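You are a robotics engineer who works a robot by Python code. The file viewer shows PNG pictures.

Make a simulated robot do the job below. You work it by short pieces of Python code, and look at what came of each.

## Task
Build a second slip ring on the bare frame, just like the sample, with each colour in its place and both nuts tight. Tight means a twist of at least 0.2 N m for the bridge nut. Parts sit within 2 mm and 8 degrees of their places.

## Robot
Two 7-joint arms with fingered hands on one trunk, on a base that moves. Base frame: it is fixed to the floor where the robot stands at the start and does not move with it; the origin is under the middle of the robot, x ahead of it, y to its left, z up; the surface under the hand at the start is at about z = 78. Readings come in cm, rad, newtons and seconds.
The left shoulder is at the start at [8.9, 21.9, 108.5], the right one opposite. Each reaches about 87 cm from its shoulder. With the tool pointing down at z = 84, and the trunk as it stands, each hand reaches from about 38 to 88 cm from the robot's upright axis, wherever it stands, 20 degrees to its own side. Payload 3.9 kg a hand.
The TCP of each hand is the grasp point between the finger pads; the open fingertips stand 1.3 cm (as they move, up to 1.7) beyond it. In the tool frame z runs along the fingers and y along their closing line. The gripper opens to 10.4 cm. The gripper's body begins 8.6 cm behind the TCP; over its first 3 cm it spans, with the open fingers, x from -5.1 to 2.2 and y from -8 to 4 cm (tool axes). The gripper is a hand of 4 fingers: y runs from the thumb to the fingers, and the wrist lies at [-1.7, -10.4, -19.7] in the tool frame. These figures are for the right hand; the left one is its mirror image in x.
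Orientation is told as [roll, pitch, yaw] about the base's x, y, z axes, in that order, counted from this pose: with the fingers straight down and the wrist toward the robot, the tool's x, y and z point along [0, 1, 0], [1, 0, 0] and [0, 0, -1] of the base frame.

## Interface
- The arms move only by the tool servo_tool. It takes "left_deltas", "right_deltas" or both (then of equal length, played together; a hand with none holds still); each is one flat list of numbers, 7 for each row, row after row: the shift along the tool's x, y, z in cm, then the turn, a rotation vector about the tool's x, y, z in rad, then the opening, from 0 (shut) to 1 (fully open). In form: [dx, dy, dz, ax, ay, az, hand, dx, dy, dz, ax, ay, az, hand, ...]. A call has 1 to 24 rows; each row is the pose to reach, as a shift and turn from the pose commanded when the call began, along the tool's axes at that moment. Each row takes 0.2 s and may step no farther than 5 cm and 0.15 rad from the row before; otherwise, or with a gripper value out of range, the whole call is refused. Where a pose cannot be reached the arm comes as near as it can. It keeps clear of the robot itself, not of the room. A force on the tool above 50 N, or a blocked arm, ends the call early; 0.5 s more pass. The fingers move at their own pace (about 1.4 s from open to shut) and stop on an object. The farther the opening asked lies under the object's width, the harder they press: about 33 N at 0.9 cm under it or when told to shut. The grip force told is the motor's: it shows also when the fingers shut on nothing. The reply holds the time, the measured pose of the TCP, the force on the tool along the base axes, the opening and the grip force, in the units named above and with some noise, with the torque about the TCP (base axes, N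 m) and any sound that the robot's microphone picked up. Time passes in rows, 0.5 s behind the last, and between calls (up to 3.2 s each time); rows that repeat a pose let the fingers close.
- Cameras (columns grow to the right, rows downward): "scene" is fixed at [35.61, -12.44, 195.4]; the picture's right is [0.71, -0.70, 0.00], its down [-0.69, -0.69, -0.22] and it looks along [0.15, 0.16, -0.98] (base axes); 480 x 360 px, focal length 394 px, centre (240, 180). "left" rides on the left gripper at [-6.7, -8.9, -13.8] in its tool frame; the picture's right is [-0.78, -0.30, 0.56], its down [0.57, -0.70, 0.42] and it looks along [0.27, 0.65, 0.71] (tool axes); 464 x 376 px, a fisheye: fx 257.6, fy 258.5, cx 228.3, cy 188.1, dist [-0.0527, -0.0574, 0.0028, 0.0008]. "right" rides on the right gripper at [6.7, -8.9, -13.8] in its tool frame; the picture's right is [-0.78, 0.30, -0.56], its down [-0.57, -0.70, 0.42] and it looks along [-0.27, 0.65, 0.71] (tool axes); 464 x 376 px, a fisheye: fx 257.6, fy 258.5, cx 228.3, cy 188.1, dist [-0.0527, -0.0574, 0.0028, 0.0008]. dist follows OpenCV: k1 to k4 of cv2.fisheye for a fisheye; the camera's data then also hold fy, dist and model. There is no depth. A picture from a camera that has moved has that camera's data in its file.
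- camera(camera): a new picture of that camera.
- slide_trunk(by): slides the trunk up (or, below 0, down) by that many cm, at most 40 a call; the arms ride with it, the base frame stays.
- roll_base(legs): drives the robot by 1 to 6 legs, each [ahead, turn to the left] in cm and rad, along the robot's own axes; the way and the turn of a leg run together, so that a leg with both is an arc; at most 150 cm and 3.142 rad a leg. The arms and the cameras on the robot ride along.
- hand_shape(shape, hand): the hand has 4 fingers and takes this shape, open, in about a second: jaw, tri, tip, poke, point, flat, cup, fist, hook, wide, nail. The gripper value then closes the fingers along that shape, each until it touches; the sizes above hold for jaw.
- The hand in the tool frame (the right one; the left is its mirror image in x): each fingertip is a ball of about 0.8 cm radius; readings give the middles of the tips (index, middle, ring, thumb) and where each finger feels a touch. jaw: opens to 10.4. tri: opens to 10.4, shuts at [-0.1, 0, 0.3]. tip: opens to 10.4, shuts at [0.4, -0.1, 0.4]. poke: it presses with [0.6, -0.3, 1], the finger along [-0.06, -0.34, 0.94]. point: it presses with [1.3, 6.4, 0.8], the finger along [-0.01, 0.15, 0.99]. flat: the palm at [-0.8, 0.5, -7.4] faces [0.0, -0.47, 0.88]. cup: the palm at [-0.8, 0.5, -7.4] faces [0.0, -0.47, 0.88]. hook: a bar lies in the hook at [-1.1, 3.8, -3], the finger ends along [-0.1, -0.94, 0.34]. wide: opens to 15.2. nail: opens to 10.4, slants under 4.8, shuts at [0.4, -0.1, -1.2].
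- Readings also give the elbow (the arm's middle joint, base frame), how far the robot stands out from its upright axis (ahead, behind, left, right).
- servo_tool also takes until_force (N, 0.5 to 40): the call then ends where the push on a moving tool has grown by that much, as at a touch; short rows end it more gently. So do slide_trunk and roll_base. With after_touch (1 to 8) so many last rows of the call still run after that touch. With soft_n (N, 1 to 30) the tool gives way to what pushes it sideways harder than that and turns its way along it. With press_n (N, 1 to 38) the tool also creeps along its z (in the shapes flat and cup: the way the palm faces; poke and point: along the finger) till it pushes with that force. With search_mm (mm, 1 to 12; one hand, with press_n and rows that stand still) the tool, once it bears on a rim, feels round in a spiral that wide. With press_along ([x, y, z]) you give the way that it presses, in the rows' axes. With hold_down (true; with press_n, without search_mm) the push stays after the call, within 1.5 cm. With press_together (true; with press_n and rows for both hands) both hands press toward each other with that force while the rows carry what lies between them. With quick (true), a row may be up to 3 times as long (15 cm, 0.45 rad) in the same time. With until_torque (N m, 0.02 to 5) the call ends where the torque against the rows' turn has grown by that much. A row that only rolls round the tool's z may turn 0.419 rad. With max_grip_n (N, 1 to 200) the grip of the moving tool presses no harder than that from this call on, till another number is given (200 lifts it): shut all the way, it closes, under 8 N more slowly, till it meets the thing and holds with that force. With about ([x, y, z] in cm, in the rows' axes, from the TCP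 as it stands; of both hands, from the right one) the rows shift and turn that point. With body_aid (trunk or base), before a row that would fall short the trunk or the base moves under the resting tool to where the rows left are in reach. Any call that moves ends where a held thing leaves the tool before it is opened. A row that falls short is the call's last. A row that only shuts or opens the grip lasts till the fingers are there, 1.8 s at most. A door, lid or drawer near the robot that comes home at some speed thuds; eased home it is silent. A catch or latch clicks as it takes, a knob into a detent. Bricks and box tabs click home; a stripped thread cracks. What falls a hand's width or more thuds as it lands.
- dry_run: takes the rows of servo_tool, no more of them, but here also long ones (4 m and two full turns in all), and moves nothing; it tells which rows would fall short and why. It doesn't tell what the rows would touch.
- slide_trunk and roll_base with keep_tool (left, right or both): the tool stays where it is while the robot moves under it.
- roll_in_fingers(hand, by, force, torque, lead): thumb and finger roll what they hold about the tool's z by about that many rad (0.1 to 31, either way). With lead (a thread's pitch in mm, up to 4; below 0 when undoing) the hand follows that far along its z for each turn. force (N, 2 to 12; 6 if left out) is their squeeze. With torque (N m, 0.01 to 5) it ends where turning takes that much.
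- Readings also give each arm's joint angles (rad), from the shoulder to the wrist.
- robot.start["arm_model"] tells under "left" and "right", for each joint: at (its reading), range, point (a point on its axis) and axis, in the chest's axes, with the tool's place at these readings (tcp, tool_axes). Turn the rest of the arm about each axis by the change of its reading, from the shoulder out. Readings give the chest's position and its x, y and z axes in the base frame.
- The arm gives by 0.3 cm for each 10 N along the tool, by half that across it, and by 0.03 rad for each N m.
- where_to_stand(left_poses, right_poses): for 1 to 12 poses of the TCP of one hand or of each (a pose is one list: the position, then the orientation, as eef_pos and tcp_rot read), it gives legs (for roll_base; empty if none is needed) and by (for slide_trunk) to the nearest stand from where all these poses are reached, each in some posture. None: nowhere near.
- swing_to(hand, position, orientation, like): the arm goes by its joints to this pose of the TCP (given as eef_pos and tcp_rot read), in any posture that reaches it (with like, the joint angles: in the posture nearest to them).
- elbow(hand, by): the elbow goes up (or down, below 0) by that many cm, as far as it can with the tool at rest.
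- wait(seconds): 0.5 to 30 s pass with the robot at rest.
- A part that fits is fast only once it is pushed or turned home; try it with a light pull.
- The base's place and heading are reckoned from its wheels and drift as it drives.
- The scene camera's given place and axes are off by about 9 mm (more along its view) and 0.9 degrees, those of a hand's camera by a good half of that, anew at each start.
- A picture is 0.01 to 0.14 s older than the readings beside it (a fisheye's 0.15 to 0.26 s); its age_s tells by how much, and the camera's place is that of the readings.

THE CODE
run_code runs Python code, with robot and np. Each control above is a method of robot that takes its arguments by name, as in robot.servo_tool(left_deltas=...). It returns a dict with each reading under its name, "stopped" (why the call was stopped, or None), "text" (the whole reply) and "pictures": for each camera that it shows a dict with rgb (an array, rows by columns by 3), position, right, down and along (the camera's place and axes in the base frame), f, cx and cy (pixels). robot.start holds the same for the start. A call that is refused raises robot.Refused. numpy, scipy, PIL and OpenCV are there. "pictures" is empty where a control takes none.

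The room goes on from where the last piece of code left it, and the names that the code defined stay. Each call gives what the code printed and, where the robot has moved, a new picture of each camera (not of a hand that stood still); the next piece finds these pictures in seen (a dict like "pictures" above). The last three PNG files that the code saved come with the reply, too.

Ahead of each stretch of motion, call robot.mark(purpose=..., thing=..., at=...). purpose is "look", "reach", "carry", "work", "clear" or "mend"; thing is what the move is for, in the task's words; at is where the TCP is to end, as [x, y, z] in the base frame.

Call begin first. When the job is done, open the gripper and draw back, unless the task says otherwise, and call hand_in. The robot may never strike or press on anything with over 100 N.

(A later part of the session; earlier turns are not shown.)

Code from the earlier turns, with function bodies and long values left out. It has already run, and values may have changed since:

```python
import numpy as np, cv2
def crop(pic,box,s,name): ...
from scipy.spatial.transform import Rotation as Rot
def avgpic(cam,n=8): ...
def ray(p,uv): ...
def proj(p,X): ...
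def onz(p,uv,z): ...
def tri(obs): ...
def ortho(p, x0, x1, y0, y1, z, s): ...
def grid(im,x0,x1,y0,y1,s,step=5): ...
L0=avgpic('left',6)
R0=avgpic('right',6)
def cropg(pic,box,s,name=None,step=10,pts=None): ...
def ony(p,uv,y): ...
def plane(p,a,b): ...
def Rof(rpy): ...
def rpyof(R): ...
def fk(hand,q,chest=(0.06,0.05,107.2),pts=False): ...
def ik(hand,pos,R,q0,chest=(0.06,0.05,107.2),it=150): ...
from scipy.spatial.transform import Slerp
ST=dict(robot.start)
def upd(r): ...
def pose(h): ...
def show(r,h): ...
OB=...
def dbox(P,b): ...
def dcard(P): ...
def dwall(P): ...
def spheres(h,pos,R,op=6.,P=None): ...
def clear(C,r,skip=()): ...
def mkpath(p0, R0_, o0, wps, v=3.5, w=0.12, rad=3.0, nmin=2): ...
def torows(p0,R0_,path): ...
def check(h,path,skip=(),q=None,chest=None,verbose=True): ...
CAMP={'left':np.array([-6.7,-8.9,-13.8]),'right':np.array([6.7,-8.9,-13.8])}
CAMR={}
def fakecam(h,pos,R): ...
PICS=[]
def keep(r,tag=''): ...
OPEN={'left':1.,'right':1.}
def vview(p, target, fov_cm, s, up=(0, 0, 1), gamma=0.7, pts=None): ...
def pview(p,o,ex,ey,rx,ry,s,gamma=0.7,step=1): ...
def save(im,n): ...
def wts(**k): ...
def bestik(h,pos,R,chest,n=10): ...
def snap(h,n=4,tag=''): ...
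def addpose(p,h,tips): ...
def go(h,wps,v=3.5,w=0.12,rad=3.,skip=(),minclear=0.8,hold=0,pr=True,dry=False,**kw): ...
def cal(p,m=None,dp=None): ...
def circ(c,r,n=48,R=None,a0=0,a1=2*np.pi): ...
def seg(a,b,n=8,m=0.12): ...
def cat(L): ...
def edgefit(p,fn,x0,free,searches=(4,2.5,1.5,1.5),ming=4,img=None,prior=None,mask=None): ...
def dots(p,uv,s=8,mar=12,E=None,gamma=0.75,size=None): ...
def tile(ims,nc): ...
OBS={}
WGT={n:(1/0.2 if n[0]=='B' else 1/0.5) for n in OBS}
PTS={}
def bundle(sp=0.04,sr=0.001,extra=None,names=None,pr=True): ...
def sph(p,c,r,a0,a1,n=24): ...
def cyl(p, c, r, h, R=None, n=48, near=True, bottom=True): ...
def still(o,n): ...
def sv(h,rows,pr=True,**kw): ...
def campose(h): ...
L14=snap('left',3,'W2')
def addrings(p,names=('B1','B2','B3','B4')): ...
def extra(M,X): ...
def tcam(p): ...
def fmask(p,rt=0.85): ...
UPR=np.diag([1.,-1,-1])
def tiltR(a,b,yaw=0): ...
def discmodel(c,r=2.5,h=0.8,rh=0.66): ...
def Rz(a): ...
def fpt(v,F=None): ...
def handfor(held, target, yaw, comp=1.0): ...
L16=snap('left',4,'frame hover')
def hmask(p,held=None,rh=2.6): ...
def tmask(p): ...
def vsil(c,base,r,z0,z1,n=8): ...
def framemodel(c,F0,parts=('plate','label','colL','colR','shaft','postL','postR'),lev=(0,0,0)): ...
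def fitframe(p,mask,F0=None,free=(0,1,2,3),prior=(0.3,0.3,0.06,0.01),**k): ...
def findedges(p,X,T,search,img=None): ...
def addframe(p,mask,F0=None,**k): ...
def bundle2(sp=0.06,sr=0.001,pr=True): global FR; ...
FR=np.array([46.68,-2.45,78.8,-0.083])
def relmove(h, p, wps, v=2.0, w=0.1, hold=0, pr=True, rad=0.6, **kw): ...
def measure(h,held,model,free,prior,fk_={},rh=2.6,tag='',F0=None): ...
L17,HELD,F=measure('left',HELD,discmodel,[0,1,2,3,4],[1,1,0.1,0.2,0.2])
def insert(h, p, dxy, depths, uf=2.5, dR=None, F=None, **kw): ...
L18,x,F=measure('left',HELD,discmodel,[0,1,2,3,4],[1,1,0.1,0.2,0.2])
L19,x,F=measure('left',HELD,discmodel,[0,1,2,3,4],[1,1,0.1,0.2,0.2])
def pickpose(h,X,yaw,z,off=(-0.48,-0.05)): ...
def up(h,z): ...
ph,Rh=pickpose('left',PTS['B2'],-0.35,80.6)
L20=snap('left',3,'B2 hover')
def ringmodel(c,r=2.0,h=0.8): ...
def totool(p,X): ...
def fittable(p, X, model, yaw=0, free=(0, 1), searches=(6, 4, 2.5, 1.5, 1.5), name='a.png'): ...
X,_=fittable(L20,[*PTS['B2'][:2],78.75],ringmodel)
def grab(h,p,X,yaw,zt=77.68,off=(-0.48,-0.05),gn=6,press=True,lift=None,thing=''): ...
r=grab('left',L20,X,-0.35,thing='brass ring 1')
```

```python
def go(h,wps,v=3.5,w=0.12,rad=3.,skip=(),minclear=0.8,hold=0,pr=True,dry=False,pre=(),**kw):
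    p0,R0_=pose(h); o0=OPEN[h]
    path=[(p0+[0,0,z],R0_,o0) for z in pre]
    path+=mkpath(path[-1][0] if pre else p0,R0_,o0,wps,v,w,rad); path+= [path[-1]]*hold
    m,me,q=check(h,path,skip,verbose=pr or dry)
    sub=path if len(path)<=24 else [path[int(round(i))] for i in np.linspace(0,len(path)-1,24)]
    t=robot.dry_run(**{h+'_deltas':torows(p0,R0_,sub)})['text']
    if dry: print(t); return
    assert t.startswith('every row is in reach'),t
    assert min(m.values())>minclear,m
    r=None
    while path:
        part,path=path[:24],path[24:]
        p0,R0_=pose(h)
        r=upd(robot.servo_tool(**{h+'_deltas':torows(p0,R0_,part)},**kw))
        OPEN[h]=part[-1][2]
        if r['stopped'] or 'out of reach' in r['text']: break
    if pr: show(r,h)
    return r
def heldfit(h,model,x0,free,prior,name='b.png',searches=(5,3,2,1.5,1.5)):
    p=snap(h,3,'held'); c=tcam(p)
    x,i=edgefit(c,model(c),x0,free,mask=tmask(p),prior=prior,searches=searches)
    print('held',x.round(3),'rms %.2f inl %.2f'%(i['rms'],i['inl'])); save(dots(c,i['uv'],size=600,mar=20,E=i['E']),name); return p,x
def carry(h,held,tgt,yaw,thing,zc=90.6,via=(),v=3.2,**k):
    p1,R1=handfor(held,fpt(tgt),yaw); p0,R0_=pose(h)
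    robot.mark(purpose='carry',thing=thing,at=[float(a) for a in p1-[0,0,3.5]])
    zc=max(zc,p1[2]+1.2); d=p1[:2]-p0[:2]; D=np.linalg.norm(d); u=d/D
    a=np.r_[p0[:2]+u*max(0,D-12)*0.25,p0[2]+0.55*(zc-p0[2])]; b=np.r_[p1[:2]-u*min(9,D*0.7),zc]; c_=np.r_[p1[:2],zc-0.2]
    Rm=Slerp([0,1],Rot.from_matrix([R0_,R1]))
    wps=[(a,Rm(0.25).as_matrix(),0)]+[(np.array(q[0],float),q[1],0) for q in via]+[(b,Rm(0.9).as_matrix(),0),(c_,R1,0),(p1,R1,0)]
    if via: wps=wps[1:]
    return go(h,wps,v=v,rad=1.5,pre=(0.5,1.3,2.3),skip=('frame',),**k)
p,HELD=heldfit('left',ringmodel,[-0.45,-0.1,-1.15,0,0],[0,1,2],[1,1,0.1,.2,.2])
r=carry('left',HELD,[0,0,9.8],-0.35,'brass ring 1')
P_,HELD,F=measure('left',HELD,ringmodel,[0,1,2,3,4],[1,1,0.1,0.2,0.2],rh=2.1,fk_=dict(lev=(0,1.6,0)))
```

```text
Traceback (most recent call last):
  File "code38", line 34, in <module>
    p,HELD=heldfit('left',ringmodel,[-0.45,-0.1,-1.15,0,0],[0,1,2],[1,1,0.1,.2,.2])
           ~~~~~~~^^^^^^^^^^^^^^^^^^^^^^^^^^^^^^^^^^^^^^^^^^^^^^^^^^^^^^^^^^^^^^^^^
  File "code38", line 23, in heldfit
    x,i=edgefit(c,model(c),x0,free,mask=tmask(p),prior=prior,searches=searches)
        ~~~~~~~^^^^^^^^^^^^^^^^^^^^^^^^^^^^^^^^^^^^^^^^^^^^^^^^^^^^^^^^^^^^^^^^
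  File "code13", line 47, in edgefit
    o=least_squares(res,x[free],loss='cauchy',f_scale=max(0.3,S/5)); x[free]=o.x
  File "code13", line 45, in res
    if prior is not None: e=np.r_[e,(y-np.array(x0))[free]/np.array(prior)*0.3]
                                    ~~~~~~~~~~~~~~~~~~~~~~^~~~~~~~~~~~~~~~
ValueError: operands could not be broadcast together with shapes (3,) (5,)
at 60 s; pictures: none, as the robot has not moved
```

```python
_ef=edgefit
def edgefit(p,fn,x0,free,prior=None,**k):
    if prior is not None and len(prior)!=len(free): prior=[prior[j] for j in free]
    return _ef(p,fn,x0,free,prior=prior,**k)
p,HELD=heldfit('left',ringmodel,[-0.45,-0.1,-1.15,0,0],[0,1,2],[1,1,0.1,.2,.2])
r=carry('left',HELD,[0,0,9.8],-0.35,'brass ring 1')
P_,HELD,F=measure('left',HELD,ringmodel,[0,1,2,3,4],[1,1,0.1,0.2,0.2],rh=2.1,fk_=dict(lev=(0,1.6,0)))
```

```text
held [-0.259  0.065 -1.195  0.     0.   ] rms 0.45 inl 0.62
n 13 ikerr 0.00 {'card': 6.4} q [ 0.24  0.24 -0.84  2.06 -0.03 -1.49  0.63]
stop: None | pos [46.87, -2.33, 87.24] rot [0.005, 0.003, -0.353] F [-3.1, 1.5, 4.0] T [0.01, 0.05, 0.02] open 3.44 grip 6.5
   > left_touch: [[-0.64, 1.86, -0.79], -, -, [0.29, -2.01, -0.67]]
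   > left joints allow a turn about the tool's z of: [4.189, -0.873]
held [-0.187 -0.08  -1.094 -0.082 -0.028] rms 0.36 inl 0.58 | frame [46.606 -2.256 78.736 -0.081] rms 0.31 inl 0.63
   part top in frame [ 0.   -0.06  9.59] axis [-0.074  0.04   0.996] yaw rel 1.300
at 63 s; pictures: scene, left, b.png, a.png
```

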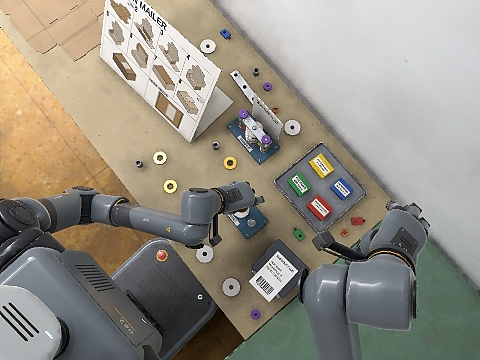

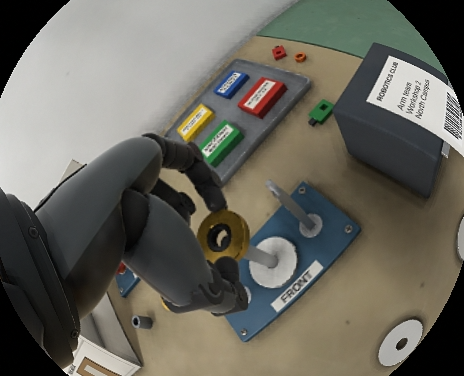

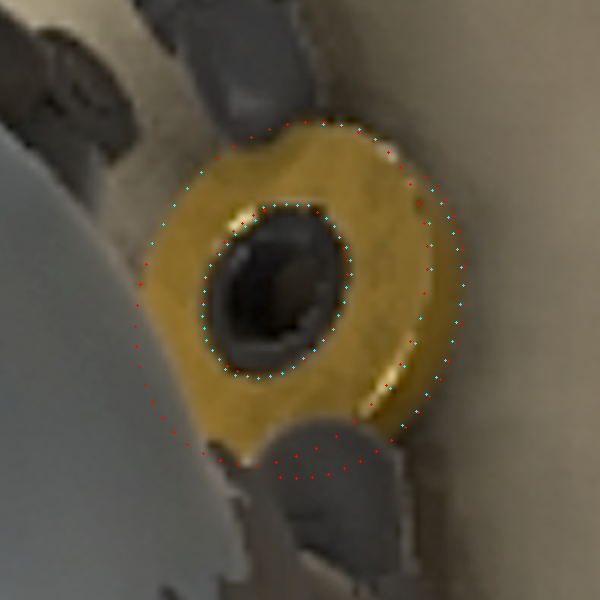

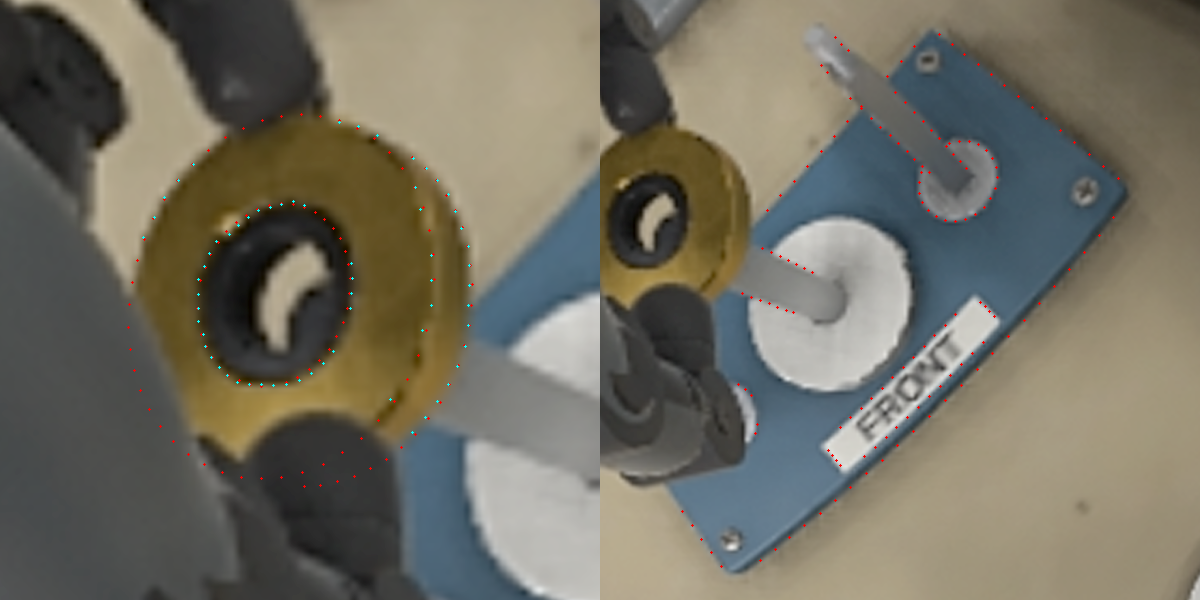

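```python
def thread(h,p,held,F,post,tops,uf=4,comp=0.8,hgt=0.8,dyaw=0,bias=(0,0),**kw):
    # post: y of the post in the frame; tops: heights of the part's top face over the plate
    Rp=p['R']@tiltR(held[3],held[4]); a=Rp[:,2]; ax=np.cross(a,[0,0,1.])
    R1=Rz(dyaw)@Rot.from_rotvec(ax*comp).as_matrix()@p['R']
    ref=held[:3]-tiltR(held[3],held[4])[:,2]*hgt*0.8   # near the bottom of the hole
    path=[(fpt([bias[0],post+bias[1],t-hgt*0.8],F)-R1@ref,R1,OPEN[h]) for t in tops]
    return sv(h,torows(p['pos'],p['R'],path),until_force=uf,**kw)
r=thread('left',P_,HELD,F,0,[9.55,9.4,9.2,9.0,8.7,8.3,7.8,7.2,6.6,6.0,5.6,5.4])
P_,x,F=measure('left',HELD,ringmodel,[0,1,2,3,4],[1,1,0.1,0.2,0.2],rh=2.1,fk_=dict(lev=(0,1.6,0)))
```

```text
stop: stopped in row 12 (left hand): the force on the tool changed by as much as was asked; the commanded pose now lies on the row's line, as far along as the tool got | pos [46.72, -2.07, 83.74] rot [0.017, 0.064, -0.351] F [0.0, -0.1, -1.5] T [-0.01, -0.01, 0.01] open 3.4 grip 5.7
   > left_touch: [[-0.7, 1.89, -0.85], [0.42, -0.18, -3.43], -, [0.19, -2.06, -0.53]]
   > left joints allow a turn about the tool's z of: [4.014, -0.873]
   > stopped in row 12 (left hand): the force on the tool changed by as much as was asked; the commanded pose now lies on the row's line, as far along as the tool got
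   tips [[-0.9, 2.28, -1.22], [1.05, -0.17, -5.76], [2.99, -0.46, -6.42], [-0.04, -2.55, -1.35]]
held [-0.212 -0.037 -1.025 -0.211  0.01 ] rms 0.39 inl 0.59 | frame [46.751 -2.423 78.861 -0.081] rms 0.30 inl 0.52
   part top in frame [-0.02  0.04  5.99] axis [-0.152  0.011  0.988] yaw rel 1.301
at 66 s; pictures: scene, left, a.png
```

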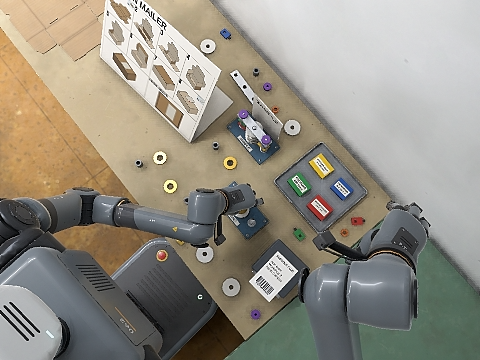

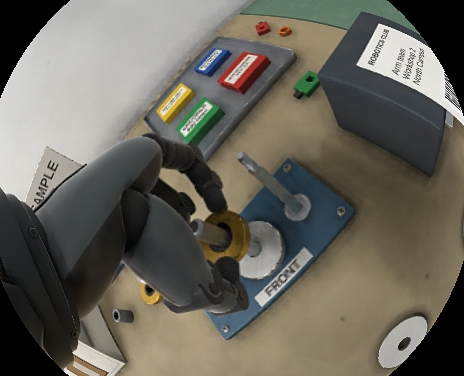

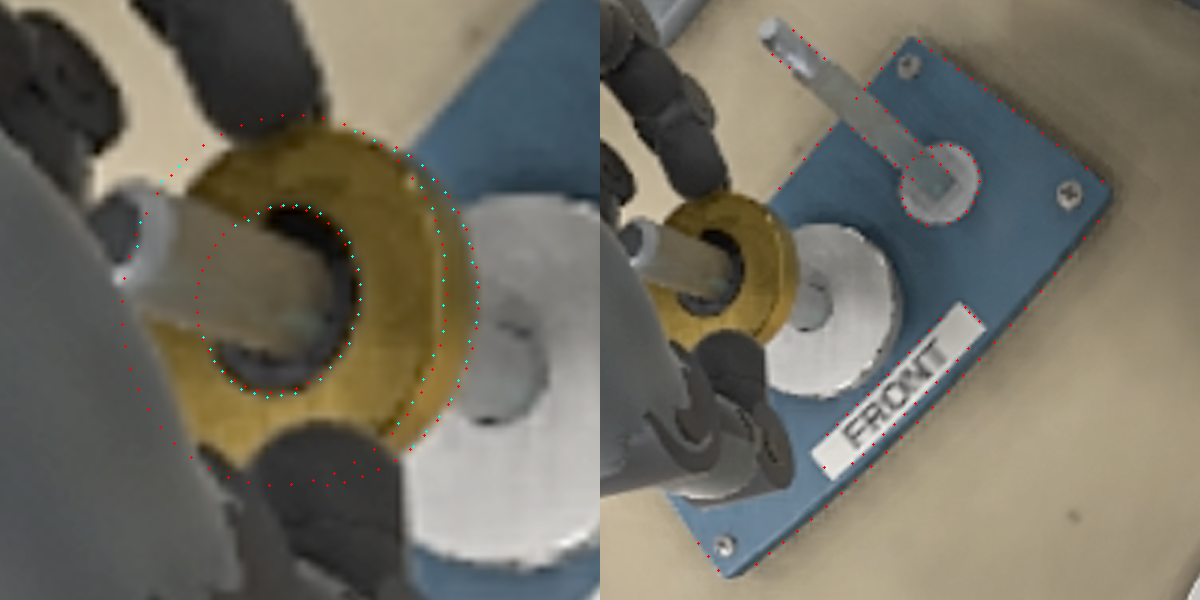

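```python
def mkpath(p0,R0_,o0,wps,v=3.5,w=0.12,rad=3.0,nmin=2):
    Pn=[np.array(p0,float)]+[np.array(a[0],float) for a in wps]; Rs=[R0_]+[a[1] for a in wps]; Os=[o0]+[a[2] for a in wps]
    seg_=[max(np.linalg.norm(Pn[i+1]-Pn[i])/v,Rot.from_matrix(Rs[i+1]@Rs[i].T).magnitude()/w,1e-3) for i in range(len(wps))]
    s=np.r_[0,np.cumsum(seg_)]; T=s[-1]
    sl=Slerp(s,Rot.from_matrix(np.array(Rs))); Pn=np.array(Pn)
    if T>3: n=int(np.ceil(T+1.95)); wt=np.ones(n); wt[0]=.55; wt[-3:]=[.8,.5,.2]
    elif T>1.2: n=int(np.ceil(T+0.85)); wt=np.ones(n); wt[0]=.75; wt[-1]=.4
    else: wt=np.array([1,.6])
    u=np.cumsum(wt)/wt.sum()*T; out=[]
    for x in u:
        hw=max(0,min(rad/v,x,T-x)); xs=np.linspace(x-hw,x+hw,9)
        out.append((np.array([np.interp(xs,s,Pn[:,k]).mean() for k in range(3)]),sl(np.clip(xs,0,T)).mean().as_matrix(),float(np.interp(x,s,Os))))
    return out
def release(h,o,thing,dz=0.25):
    p,R=pose(h); robot.mark(purpose='clear',thing=thing,at=[float(p[0]),float(p[1]),90.])
    return sv(h,[*(R.T@[0,0,dz]),0,0,0,o]*2,pr=False)
def sleevemodel(c,r=0.95,h=2.4,rh=0.62):
    def fn(x):
        R=tiltR(x[3],x[4]); return cat([cyl(c,x[:3],r,h,R,32),circ(x[:3],rh,20,R)])
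    return fn
G2=onz(cal(L20),(353.5,279),80.35)[0]; G3=onz(cal(L14),(331,227),80.35)[0]; print(G2,G3)
c=cal(L20); x,i=edgefit(c,lambda x:cat([cyl(c,x[:3],x[3],x[5],None,32),circ(x[:3],x[4],20)]),[*G2,0.95,0.62,2.4],[0,1,3,4]); print(x.round(2),i['rms'],i['inl']); G2=x[:3].copy(); im1=dots(c,i['uv'],size=500)
c=cal(L14); x,i=edgefit(c,lambda x:cat([cyl(c,x[:3],x[3],x[5],None,32),circ(x[:3],x[4],20)]),[*G3,0.95,0.62,2.4],[0,1,3,4,5]); print(x.round(2),i['rms'],i['inl']); G3=x[:3].copy()
save(tile([im1,dots(c,i['uv'],size=500)],2),'b.png')
r=release('left',0.46,'brass ring 1'); show(r,'left')
ph,Rh=pickpose('left',G2,-0.2,82.3,off=(-0.4,-0.05))
robot.mark(purpose='reach',thing='long grey spacer 1',at=[float(ph[0]),float(ph[1]),78.5])
r=go('left',[up('left',91),([40,6,90],Rh,0.32),(ph+[0,0,2.5],Rh,0.3),(ph,Rh,0.3)],rad=1.8,skip=('frame',),v=3.2)
print(r['left_fingertips'])
P_=snap('left',3,'G2 hover')
```

```text
[37.03776645 10.57589687 80.35      ] [34.2405053  29.22563763 80.35      ]
[37.1  10.61 80.35  0.99  0.61  2.4 ] 0.33784331905515136 0.9166666666666666
[34.3  29.21 80.35  0.97  0.62  2.4 ] 0.36154989564666795 0.8214285714285714
stop: None | pos [46.67, -2.11, 84.26] rot [0.017, 0.064, -0.351] F [0.8, 0.1, 2.1] T [-0.05, 0.03, -0.01] open 4.16 grip 0.1
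   > left_touch: [-, [0.52, -0.18, -3.29], -, -]
   > left joints allow a turn about the tool's z of: [4.014, -0.873]
n 11 ikerr 0.00 {} q [-0.28  0.56 -0.75  2.38 -0.19 -1.27  0.67]
stop: None | pos [36.99, 10.98, 82.29] rot [0.002, 0.002, -0.2] F [0.5, -0.3, -0.7] T [0.01, -0.02, 0.0] open 3.2 grip 0.1
   > left joints allow a turn about the tool's z of: [5.411, -1.396]
[[-0.82, 2.31, -1.2], [1.05, -0.42, -4.61], [2.98, -0.7, -5.41], [-0.14, -2.34, -1.29]]
at 69 s; pictures: scene, left, b.png
```

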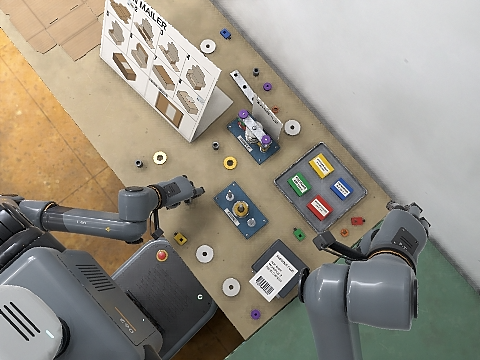

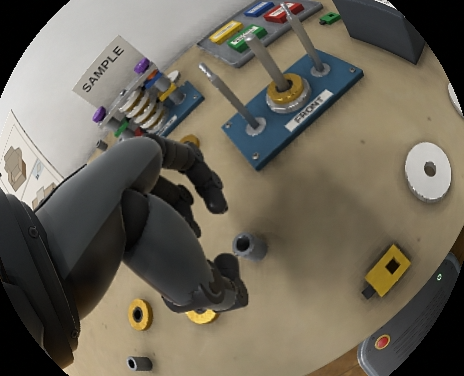

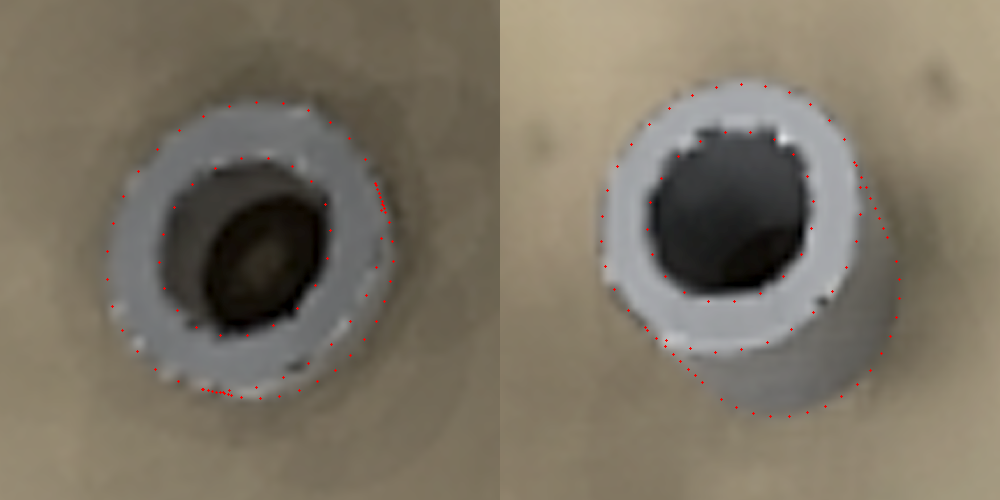

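```python
def sleevemodel(c,r=0.98,h=2.4,rh=0.61):
    def fn(x):
        R=tiltR(x[3],x[4]); return cat([cyl(c,x[:3],r,h,R,32),circ(x[:3],rh,20,R)])
    return fn
X,_=fittable(P_,[*G2[:2],80.37],sleevemodel,name='c.png')
r=grab('left',P_,X,-0.2,zt=78.3,off=(-0.38,-0.03),gn=8,press=False,thing='long grey spacer 1')
p,HELD=heldfit('left',sleevemodel,[-0.38,-0.05,r['left_eef_pos'][2]-80.37,0,0],[0,1,2,3,4],[1,1,0.08,.1,.1])
```

```text
part [37.05 10.65 80.37] yaw 0.000 rms 0.34 inl 0.81 tool [-0.43  0.21  1.97]
down [37.47, 10.9, 78.46] [0.2, -0.4, 0.0] None
stop: None | pos [37.46, 10.89, 78.47] rot [-0.002, -0.004, -0.202] F [0.1, -0.3, 0.5] T [0.02, 0.02, 0.0] open 1.32 grip 8.5
   > left_mean force: [0.06, -0.04, 0.2]
   > left_touch: [[-0.7, 0.66, -1.17], -, -, [-0.13, -1.13, -1.27]]
   > right_mean force: [-0.12, -0.11, 0.09]
   > left joints allow a turn about the tool's z of: [5.411, -1.396]
   tips [[-0.9, 1.23, -1.15], [1.08, -0.25, -5.76], [3.01, -0.67, -6.4], [-0.03, -1.78, -1.41]]
held [-0.233 -0.007 -1.902  0.025  0.005] rms 0.29 inl 0.45
at 73 s; pictures: scene, left, c.png, b.png
```

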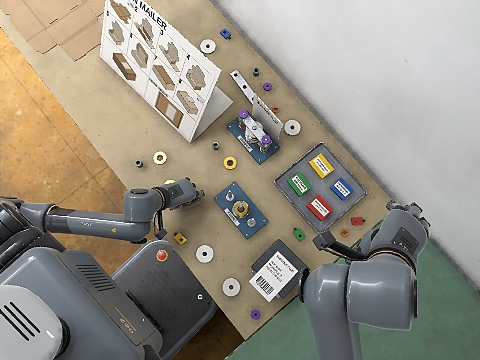

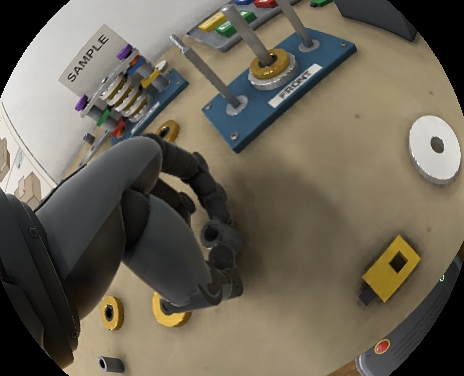

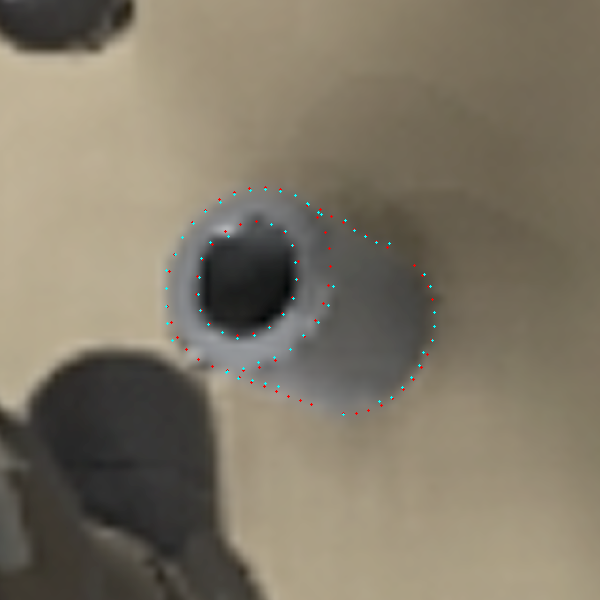

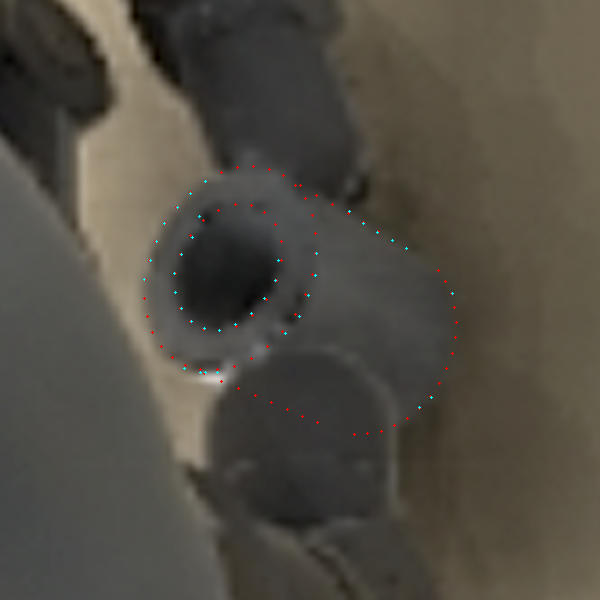

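```python
HELD[3:5]=0
r=carry('left',HELD,[0,-5,12.5],-0.3,'long grey spacer 1')
def measure(h,held,model,free,prior,fk_={},rh=2.6,tag='',F0=None,hgt=0.9,pz=0.06):
    p=snap(h,4,tag); c=tcam(p)
    x,i=edgefit(c,model(c),held,free,mask=tmask(p),prior=prior)
    F0=FR if F0 is None else F0
    # use the mean of the two pose readings as the prior for the frame's place in this picture
    dp=0.5*(p['pos']-np.array(ST[h+'_eef_pos'])); F0=F0+np.r_[dp,0]
    F,j=fitframe(p,hmask(p,np.r_[x[:5],0,hgt],rh),F0,prior=(0.3,0.3,pz,0.002),**fk_)
    print('held',x.round(3),'rms %.2f inl %.2f'%(i['rms'],i['inl']),'| frame',F.round(3),'prior',F0.round(2),'rms %.2f inl %.2f'%(j['rms'],j['inl']))
    Rw=p['R']@tiltR(x[3],x[4],x[5] if len(x)>5 else 0); top=p['pos']+p['R']@x[:3]; loc=(top-F[:3])@Rz(F[3]); bot=(top-Rw[:,2]*hgt-F[:3])@Rz(F[3])
    print('   part top in frame',loc.round(2),'bottom',bot.round(2),'axis',(Rw[:,2]@Rz(F[3])).round(3),'yaw rel %.3f'%((np.arctan2(Rw[1,0],Rw[0,0])-F[3]+np.pi)%(2*np.pi)-np.pi))
    save(np.concatenate([dots(c,i['uv'],size=600,mar=18,E=i['E']),dots(cal(p),j['uv'][j['ok']],size=600,mar=10)],1),'a.png')
    return p,x,F
P_,HELD,F=measure('left',HELD,sleevemodel,[0,1,2,3,4],[1,1,0.05,0.15,0.15],rh=1.1,hgt=2.4,fk_=dict(lev=(0,2.2,0)))
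```

```text
n 13 ikerr 0.00 {'printer': 7.3} q [ 0.36  0.14 -0.93  1.98 -0.07 -1.59  0.77]
stop: None | pos [46.43, -7.16, 89.23] rot [-0.003, 0.006, -0.297] F [-1.1, -1.2, 0.3] T [0.01, -0.04, -0.01] open 1.31 grip 7.7
   > left_touch: [[-0.72, 0.67, -1.24], -, -, [-0.12, -1.1, -1.33]]
   > left joints allow a turn about the tool's z of: [4.189, -0.873]
held [-0.211  0.015 -1.85   0.02   0.018] rms 0.29 inl 0.52 | frame [46.661 -2.347 78.739 -0.08 ] prior [46.66 -2.46 78.88 -0.08] rms 0.26 inl 0.63
   part top in frame [ 0.08 -5.12 12.36] bottom [ 0.03 -5.06  9.96] axis [ 0.02  -0.023  1.   ] yaw rel 1.355
at 76 s; pictures: scene, left, a.png
```

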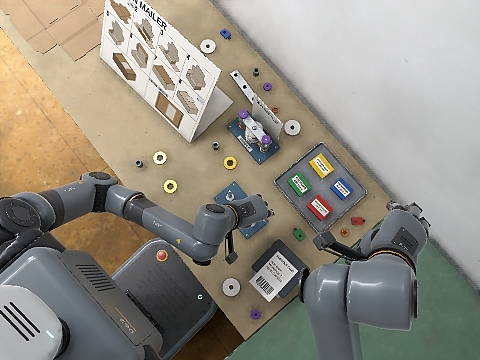

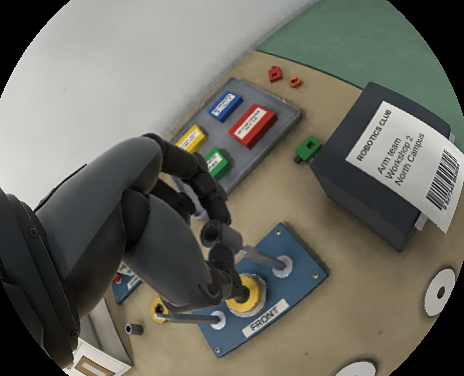

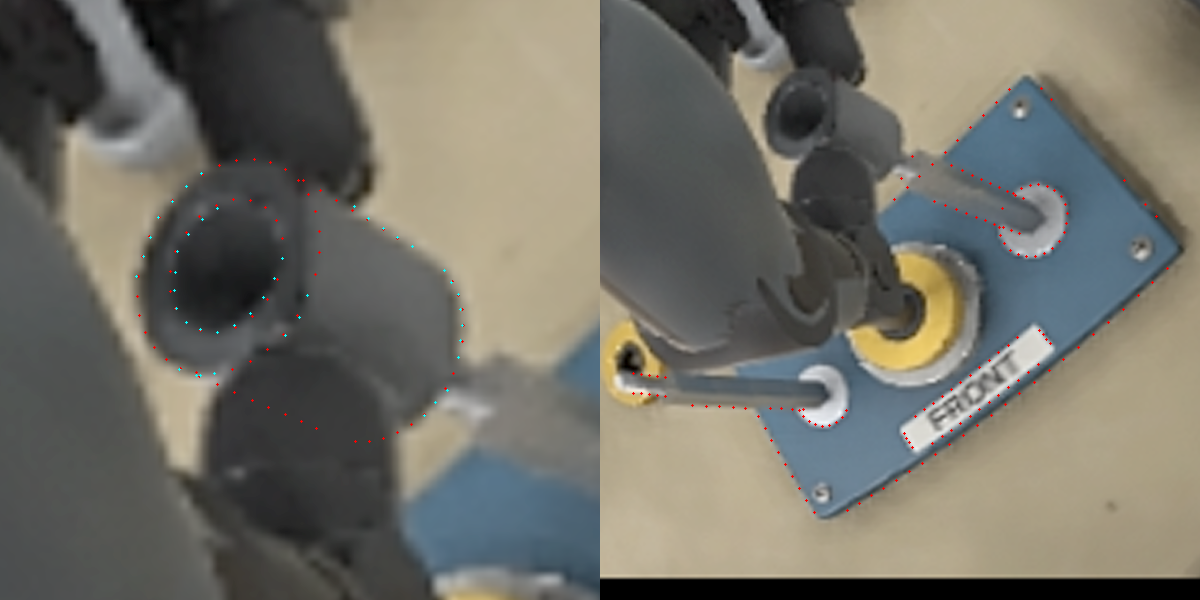

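```python
r=thread('left',P_,HELD,F,-5,[12.2,11.9,11.5,11.0,10.5,10.1,9.7,9.2,8.8,8.6],hgt=2.4,comp=0.6)
```

```text
stop: None | pos [46.35, -7.15, 85.66] rot [-0.012, -0.013, -0.297] F [2.0, -0.8, 0.8] T [0.02, 0.01, 0.0] open 1.32 grip 8.1
   > left_touch: [[-0.54, 0.68, -0.98], -, -, [-0.02, -1.12, -1.29]]
   > left joints allow a turn about the tool's z of: [4.189, -0.873]
   tips [[-0.9, 1.23, -1.15], [1.19, -0.14, -5.67], [2.98, -0.4, -6.37], [-0.13, -1.77, -1.32]]
at 78 s; pictures: scene, left
```

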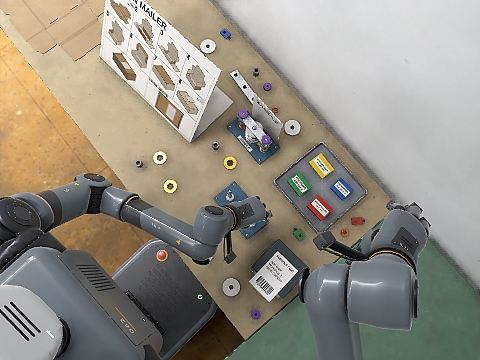

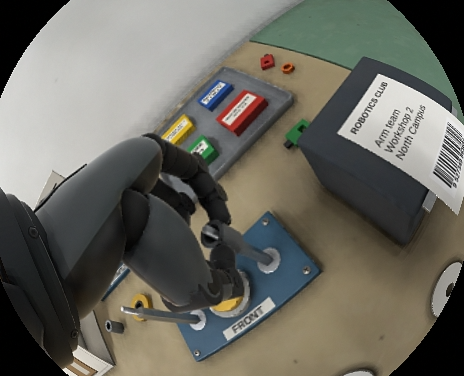

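```python
LP=snap('left',3,'right post')
r=release('left',0.35,'long grey spacer 1',dz=0.1); show(r,'left')
ph,Rh=pickpose('left',PTS['B4'],-0.4,80.8,off=(-0.38,0.08))
robot.mark(purpose='reach',thing='brass ring 2',at=[float(ph[0]),float(ph[1]),77.7])
r=go('left',[up('left',91.3),([44,7,91],Rh,0.46),(ph+[0.5,-2,3.5],Rh,0.46),(ph,Rh,0.46)],rad=1.8,skip=('frame',),v=3.5)
PB4=snap('left',3,'B4 hover'); XB4,_=fittable(PB4,[*PTS['B4'][:2],78.75],ringmodel,name='c.png')
ims=[]
for p,cx,cy in ((L16,67,-29),(L16,54,-19.5),(L16,29.5,-4.5),(L17,67,-29),(LP,54,-19.5),(LP,28.5,-16.5)):
    ims.append(pview(cal(p),[0,0,78.77],[0,-1,0],[1,0,0],(-cy-5,-cy+5),(cx-5,cx+5),42,gamma=0.9)[:420,:420])
save(tile(ims,3),'a.png')
```

```text
stop: None | pos [46.36, -7.16, 85.7] rot [-0.012, -0.011, -0.297] F [0.2, 0.1, -1.1] T [0.07, 0.02, 0.04] open 2.0 grip 0.1
   > left joints allow a turn about the tool's z of: [4.189, -0.873]
n 15 ikerr 0.00 {'printer': 6.3, 'card': 6.3} q [-0.44  0.92 -0.24  2.33  0.53 -0.89  0.24]
stop: None | pos [40.03, 26.85, 80.86] rot [-0.005, 0.003, -0.395] F [0.3, -0.5, -0.1] T [-0.01, -0.02, 0.0] open 4.74 grip 0.2
   > left joints allow a turn about the tool's z of: [3.84, -2.094]
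part [39.79 26.55 78.75] yaw 0.000 rms 0.43 inl 0.66 tool [-0.38 -0.1   1.98]
at 83 s; pictures: scene, left, c.png, a.png
```

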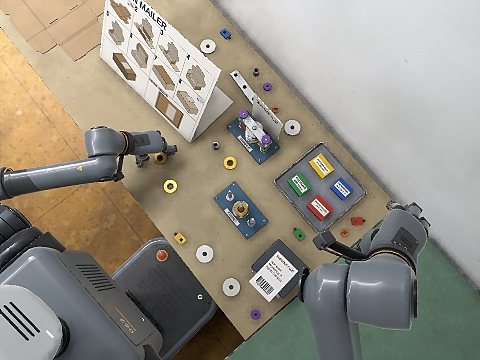

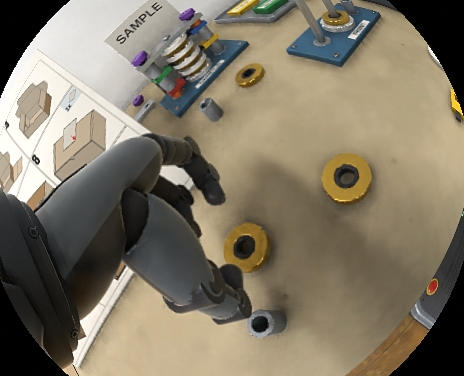

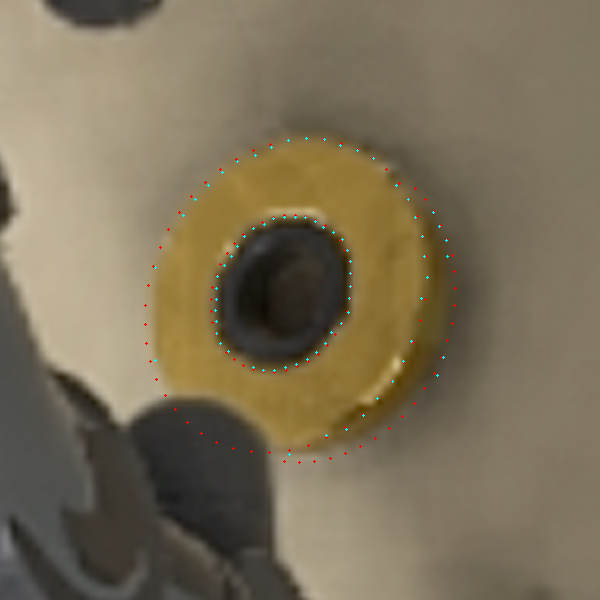

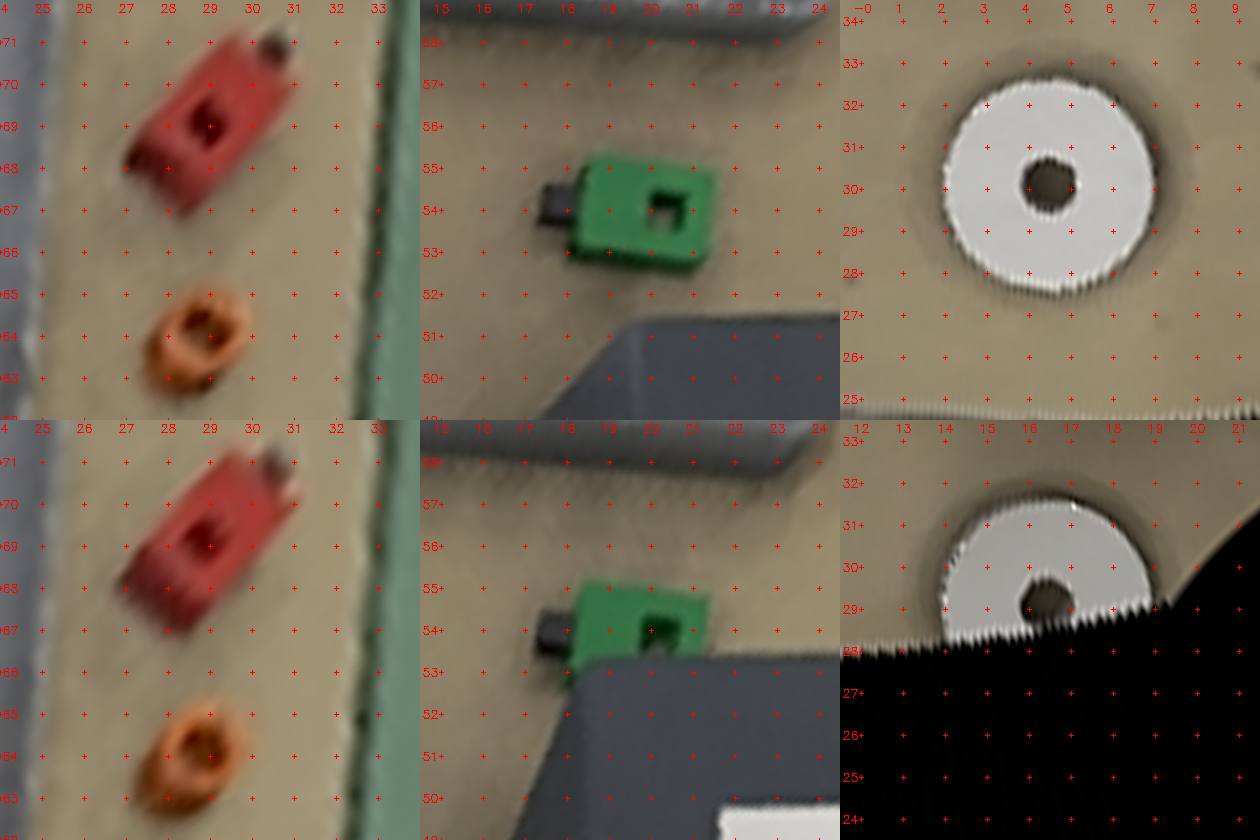

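```python
def snap(h,n=4,tag=''):
    robot.camera(camera=h)
    p=avgpic(h,n); p['cam']=h; p['tag']=tag; p['tips']=np.array(ST[h+'_fingertips'])
    M=np.stack([p['right'],p['down'],p['along']],1); U,_,Vt=np.linalg.svd(M@CAMR[h].T); p['R']=U@Vt
    p['pos']=p['position']-p['R']@CAMP[h]; p['base']=list(ST['robot x, y, heading']); p['read']=np.array(ST[h+'_eef_pos'])
    PICS.append(p); return p
R1=snap('right',4,'high')
O2=np.array([64.25,-28.9,78.77])
ph,Rh=pickpose('right',O2,0.6,81.3,off=(-0.38,-0.05))
robot.mark(purpose='reach',thing='short orange spacer 1',at=[float(ph[0]),float(ph[1]),77.7])
r=upd(robot.hand_shape(shape='nail',hand='right')); OPEN['right']=1.
r=go('right',[(ph+[-1,0,9],Rof([0,0,0.55]),0.32),(ph,Rh,0.3)],v=4.2,skip=('tray',))
print(r['right_fingertips'],r['right_joint angles'],r['right_elbow'])
R2=snap('right',4,'O2 hover'); print(R2['pos'],R2['read'])
cropg(R2,(100,120,340,340),5,'a.png',pts=proj(cal(R2),np.r_[R2['pos']+R2['tips']@R2['R'].T,[O2],[[69.15,-29,78.77]],[[54,-20.3,78.77]]]))
```

```text
n 14 ikerr 0.00 {'printer': 6.8} q [ 0.5   0.86 -0.55  1.47  1.14 -0.91 -0.25]
stop: None | pos [64.54, -29.3, 81.48] rot [0.0, 0.005, 0.603] F [-0.1, 1.2, 0.0] T [0.0, -0.01, -0.02] open 3.1 grip 0.1
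   > right joints allow a turn about the tool's z of: [2.618, -1.047]
[[0.93, 2.32, -1.21], [-1.15, -0.43, -4.54], [-3.08, -0.77, -5.35], [0.05, -2.44, -1.32]] [0.52, 0.901, -0.604, 1.473, 1.169, -0.88, -0.234] [22.45, -42.66, 105.58]
[ 64.5494014  -29.14039398  81.44962117] [ 64.54 -29.3   81.48]
at 88 s; pictures: scene, right, a.png
```

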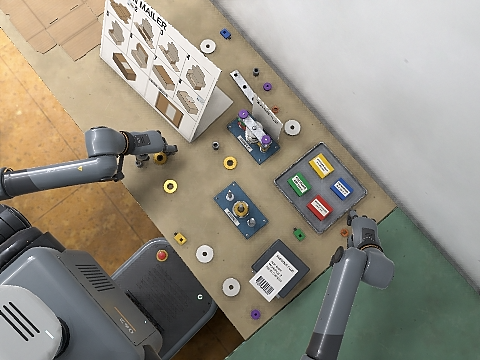

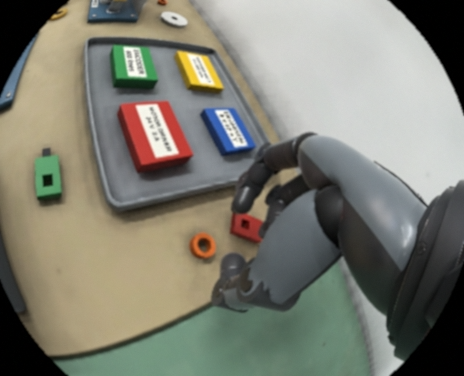

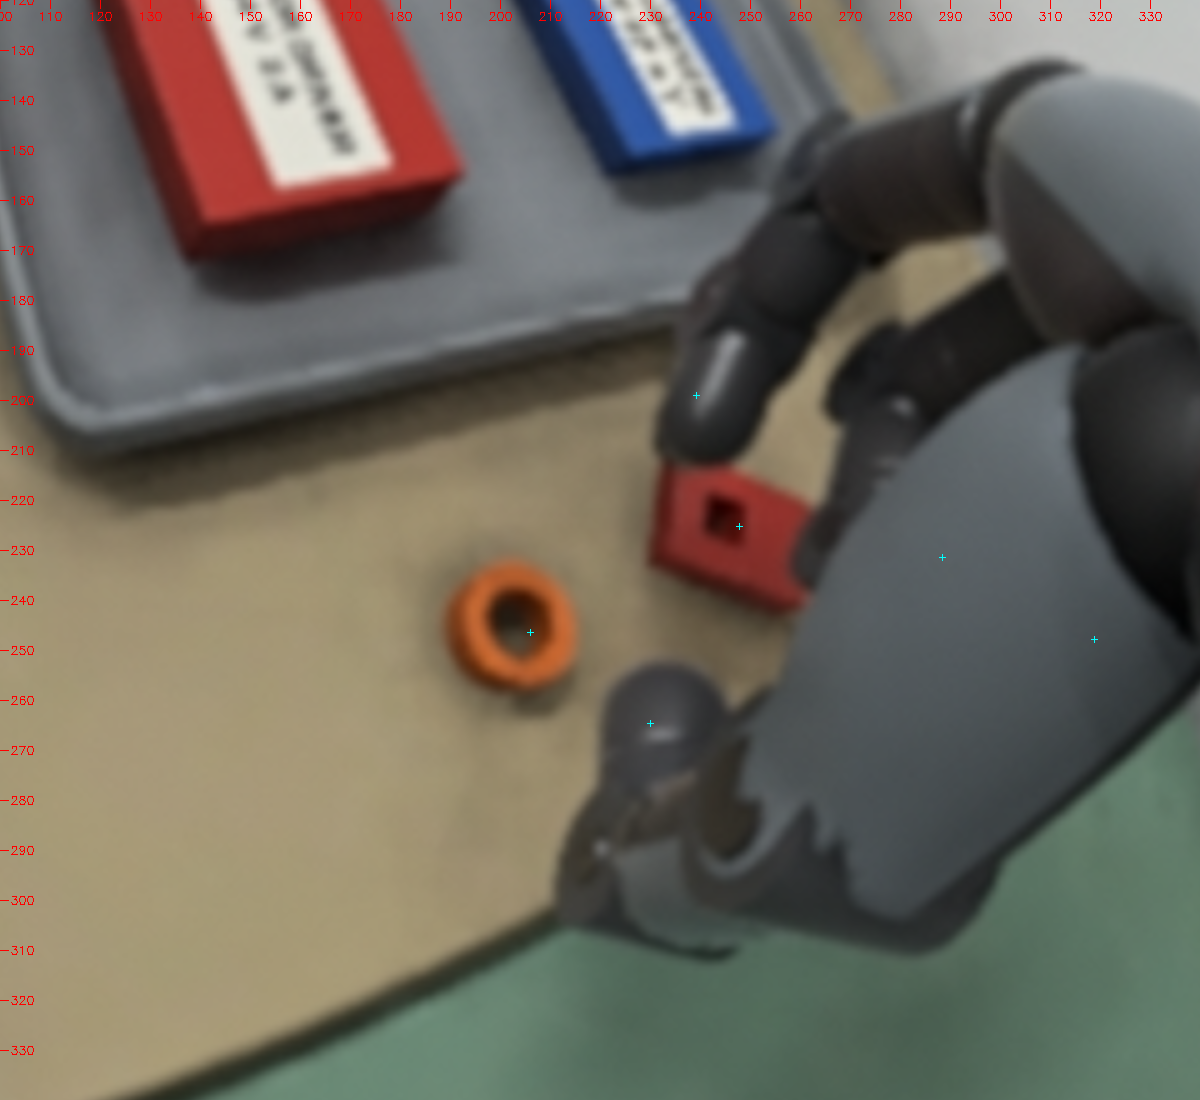

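```python
BD=dict(b=1.2,f=2.0,w=1.2,hh=0.44,tl=3.0,tw=0.4,tz=0.1)
def boxedges(c,o,R,x0,x1,w,z0,z1,n=(8,6),skipback=False,state=None):
    v=R.T@(c['position']-o) if state is None else state; f=lambda a:o+R@np.array(a); L=[]
    for a,b,vis,k in(([x0,-w],[x1,-w],v[1]<-w,n[0]),([x0,w],[x1,w],v[1]>w,n[0]),([x1,-w],[x1,w],v[0]>x1,n[1]),([x0,-w],[x0,w],v[0]<x0,0 if skipback else n[1])):
        if k:
            L.append(seg(f([*a,z1]),f([*b,z1]),k))
            if vis: L.append(seg(f([*a,z0]),f([*b,z0]),k))
    return L
def brushmodel(c,D=None):
    st={}
    def fn(x):
        d=dict(D or BD)
        if len(x)>6: d=dict(zip(BD,x[6:]))
        R=tiltR(x[3],x[4],x[5]); o=np.array(x[:3]); v=st.setdefault('v',R.T@(c['position']-o))
        L=boxedges(c,o,R,-d['b'],d['f'],d['w'],-0.8,0,(10,8),state=v)
        L+=boxedges(c,o,R,d['f']+0.2,d['tl'],d['tw'],-0.8+d['tz'],-d['tz'],(2,3),True,state=v)
        h=d['hh']; cs=[[-h,-h,0],[h,-h,0],[h,h,0],[-h,h,0]]
        L+=[seg(o+R@cs[i],o+R@cs[(i+1)%4],4,0.25) for i in range(4)]
        return cat(L)
    return fn
def zdown(p):
    c=cal(p); q=dict(c); Q=UPR; q.update(position=Q@c['position'],right=Q@c['right'],down=Q@c['down'],along=Q@c['along']); return q
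PY=[p for p in PICS if p.get('tag')=='G2 hover'][0]
q=zdown(PY); X=onz(cal(PY),(392.5,265),78.77)[0]
x,i=edgefit(q,brushmodel(q),[*(UPR@X),0,0,np.pi/2]+list(BD.values()),[0,1,5],searches=(4,3,2))
x,i=edgefit(q,brushmodel(q),x,[0,1,5,6,7,8,9,10,11],searches=(2,1.5,1.5)); print(UPR@x[:3],x[5],x[6:].round(2),i['rms'],i['inl'])
YEL=(UPR@x[:3],x[5]); ims=[dots(q,i['uv'],size=400)]
def addobj(n,p,X,model,yaw=0,free=(0,1),need=0.5):
    q=zdown(p); uv=proj(q,UPR@np.array(X))[0]
    x,i=edgefit(q,model(q),[*(UPR@np.array(X)),0,0,yaw],free,searches=(4,3,2,1.5),ming=2.5); ims.append(dots(q,i['uv'],size=400))
    print(n,p['cam'],(UPR@x[:3]).round(2),round(x[5],3),round(i['rms'],2),round(i['inl'],2))
    if i['inl']>need: OBS[n]=[a for a in OBS.get(n,[]) if a[0] is not p]+[(p,proj(q,x[:3])[0])]; WGT[n]=1/0.35
shortmodel=lambda c:sleevemodel(c,h=0.8)
for p in (L0,L16,R0,R2): addobj('O2',p,O2,shortmodel)
for p in (L16,R0,R2): addobj('green',p,[54,-20.3,78.77],brushmodel,1.52,(0,1,5))
for p in (L0,R0): addobj('red',p,[69.15,-29,78.77],brushmodel,-0.73,(0,1,5))
for p in (R0,R2): addobj('W3',p,[76.3,4.4,78.77],discmodel)
save(tile(ims,4),'a.png')
```

```text
Traceback (most recent call last):
  File "code47", line 27, in <module>
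    x,i=edgefit(q,brushmodel(q),x,[0,1,5,6,7,8,9,10,11],searches=(2,1.5,1.5)); print(UPR@x[:3],x[5],x[6:].round(2),i['rms'],i['inl'])
        ~~~~~~~^^^^^^^^^^^^^^^^^^^^^^^^^^^^^^^^^^^^^^^^^^^^^^^^^^^^^^^^^^^^^^
  File "code39", line 5, in edgefit
    return _ef(p,fn,x0,free,prior=prior,**k)
  File "code13", line 47, in edgefit
    o=least_squares(res,x[free],loss='cauchy',f_scale=max(0.3,S/5)); x[free]=o.x
  File "code13", line 44, in res
    e=w*((proj(p,fn(y)[0])-E)*n).sum(1)
          ~~~~~~~~~~~~~~~~^~
ValueError: operands could not be broadcast together with shapes (97,2) (69,2)
at 88 s; pictures: none, as the robot has not moved
```

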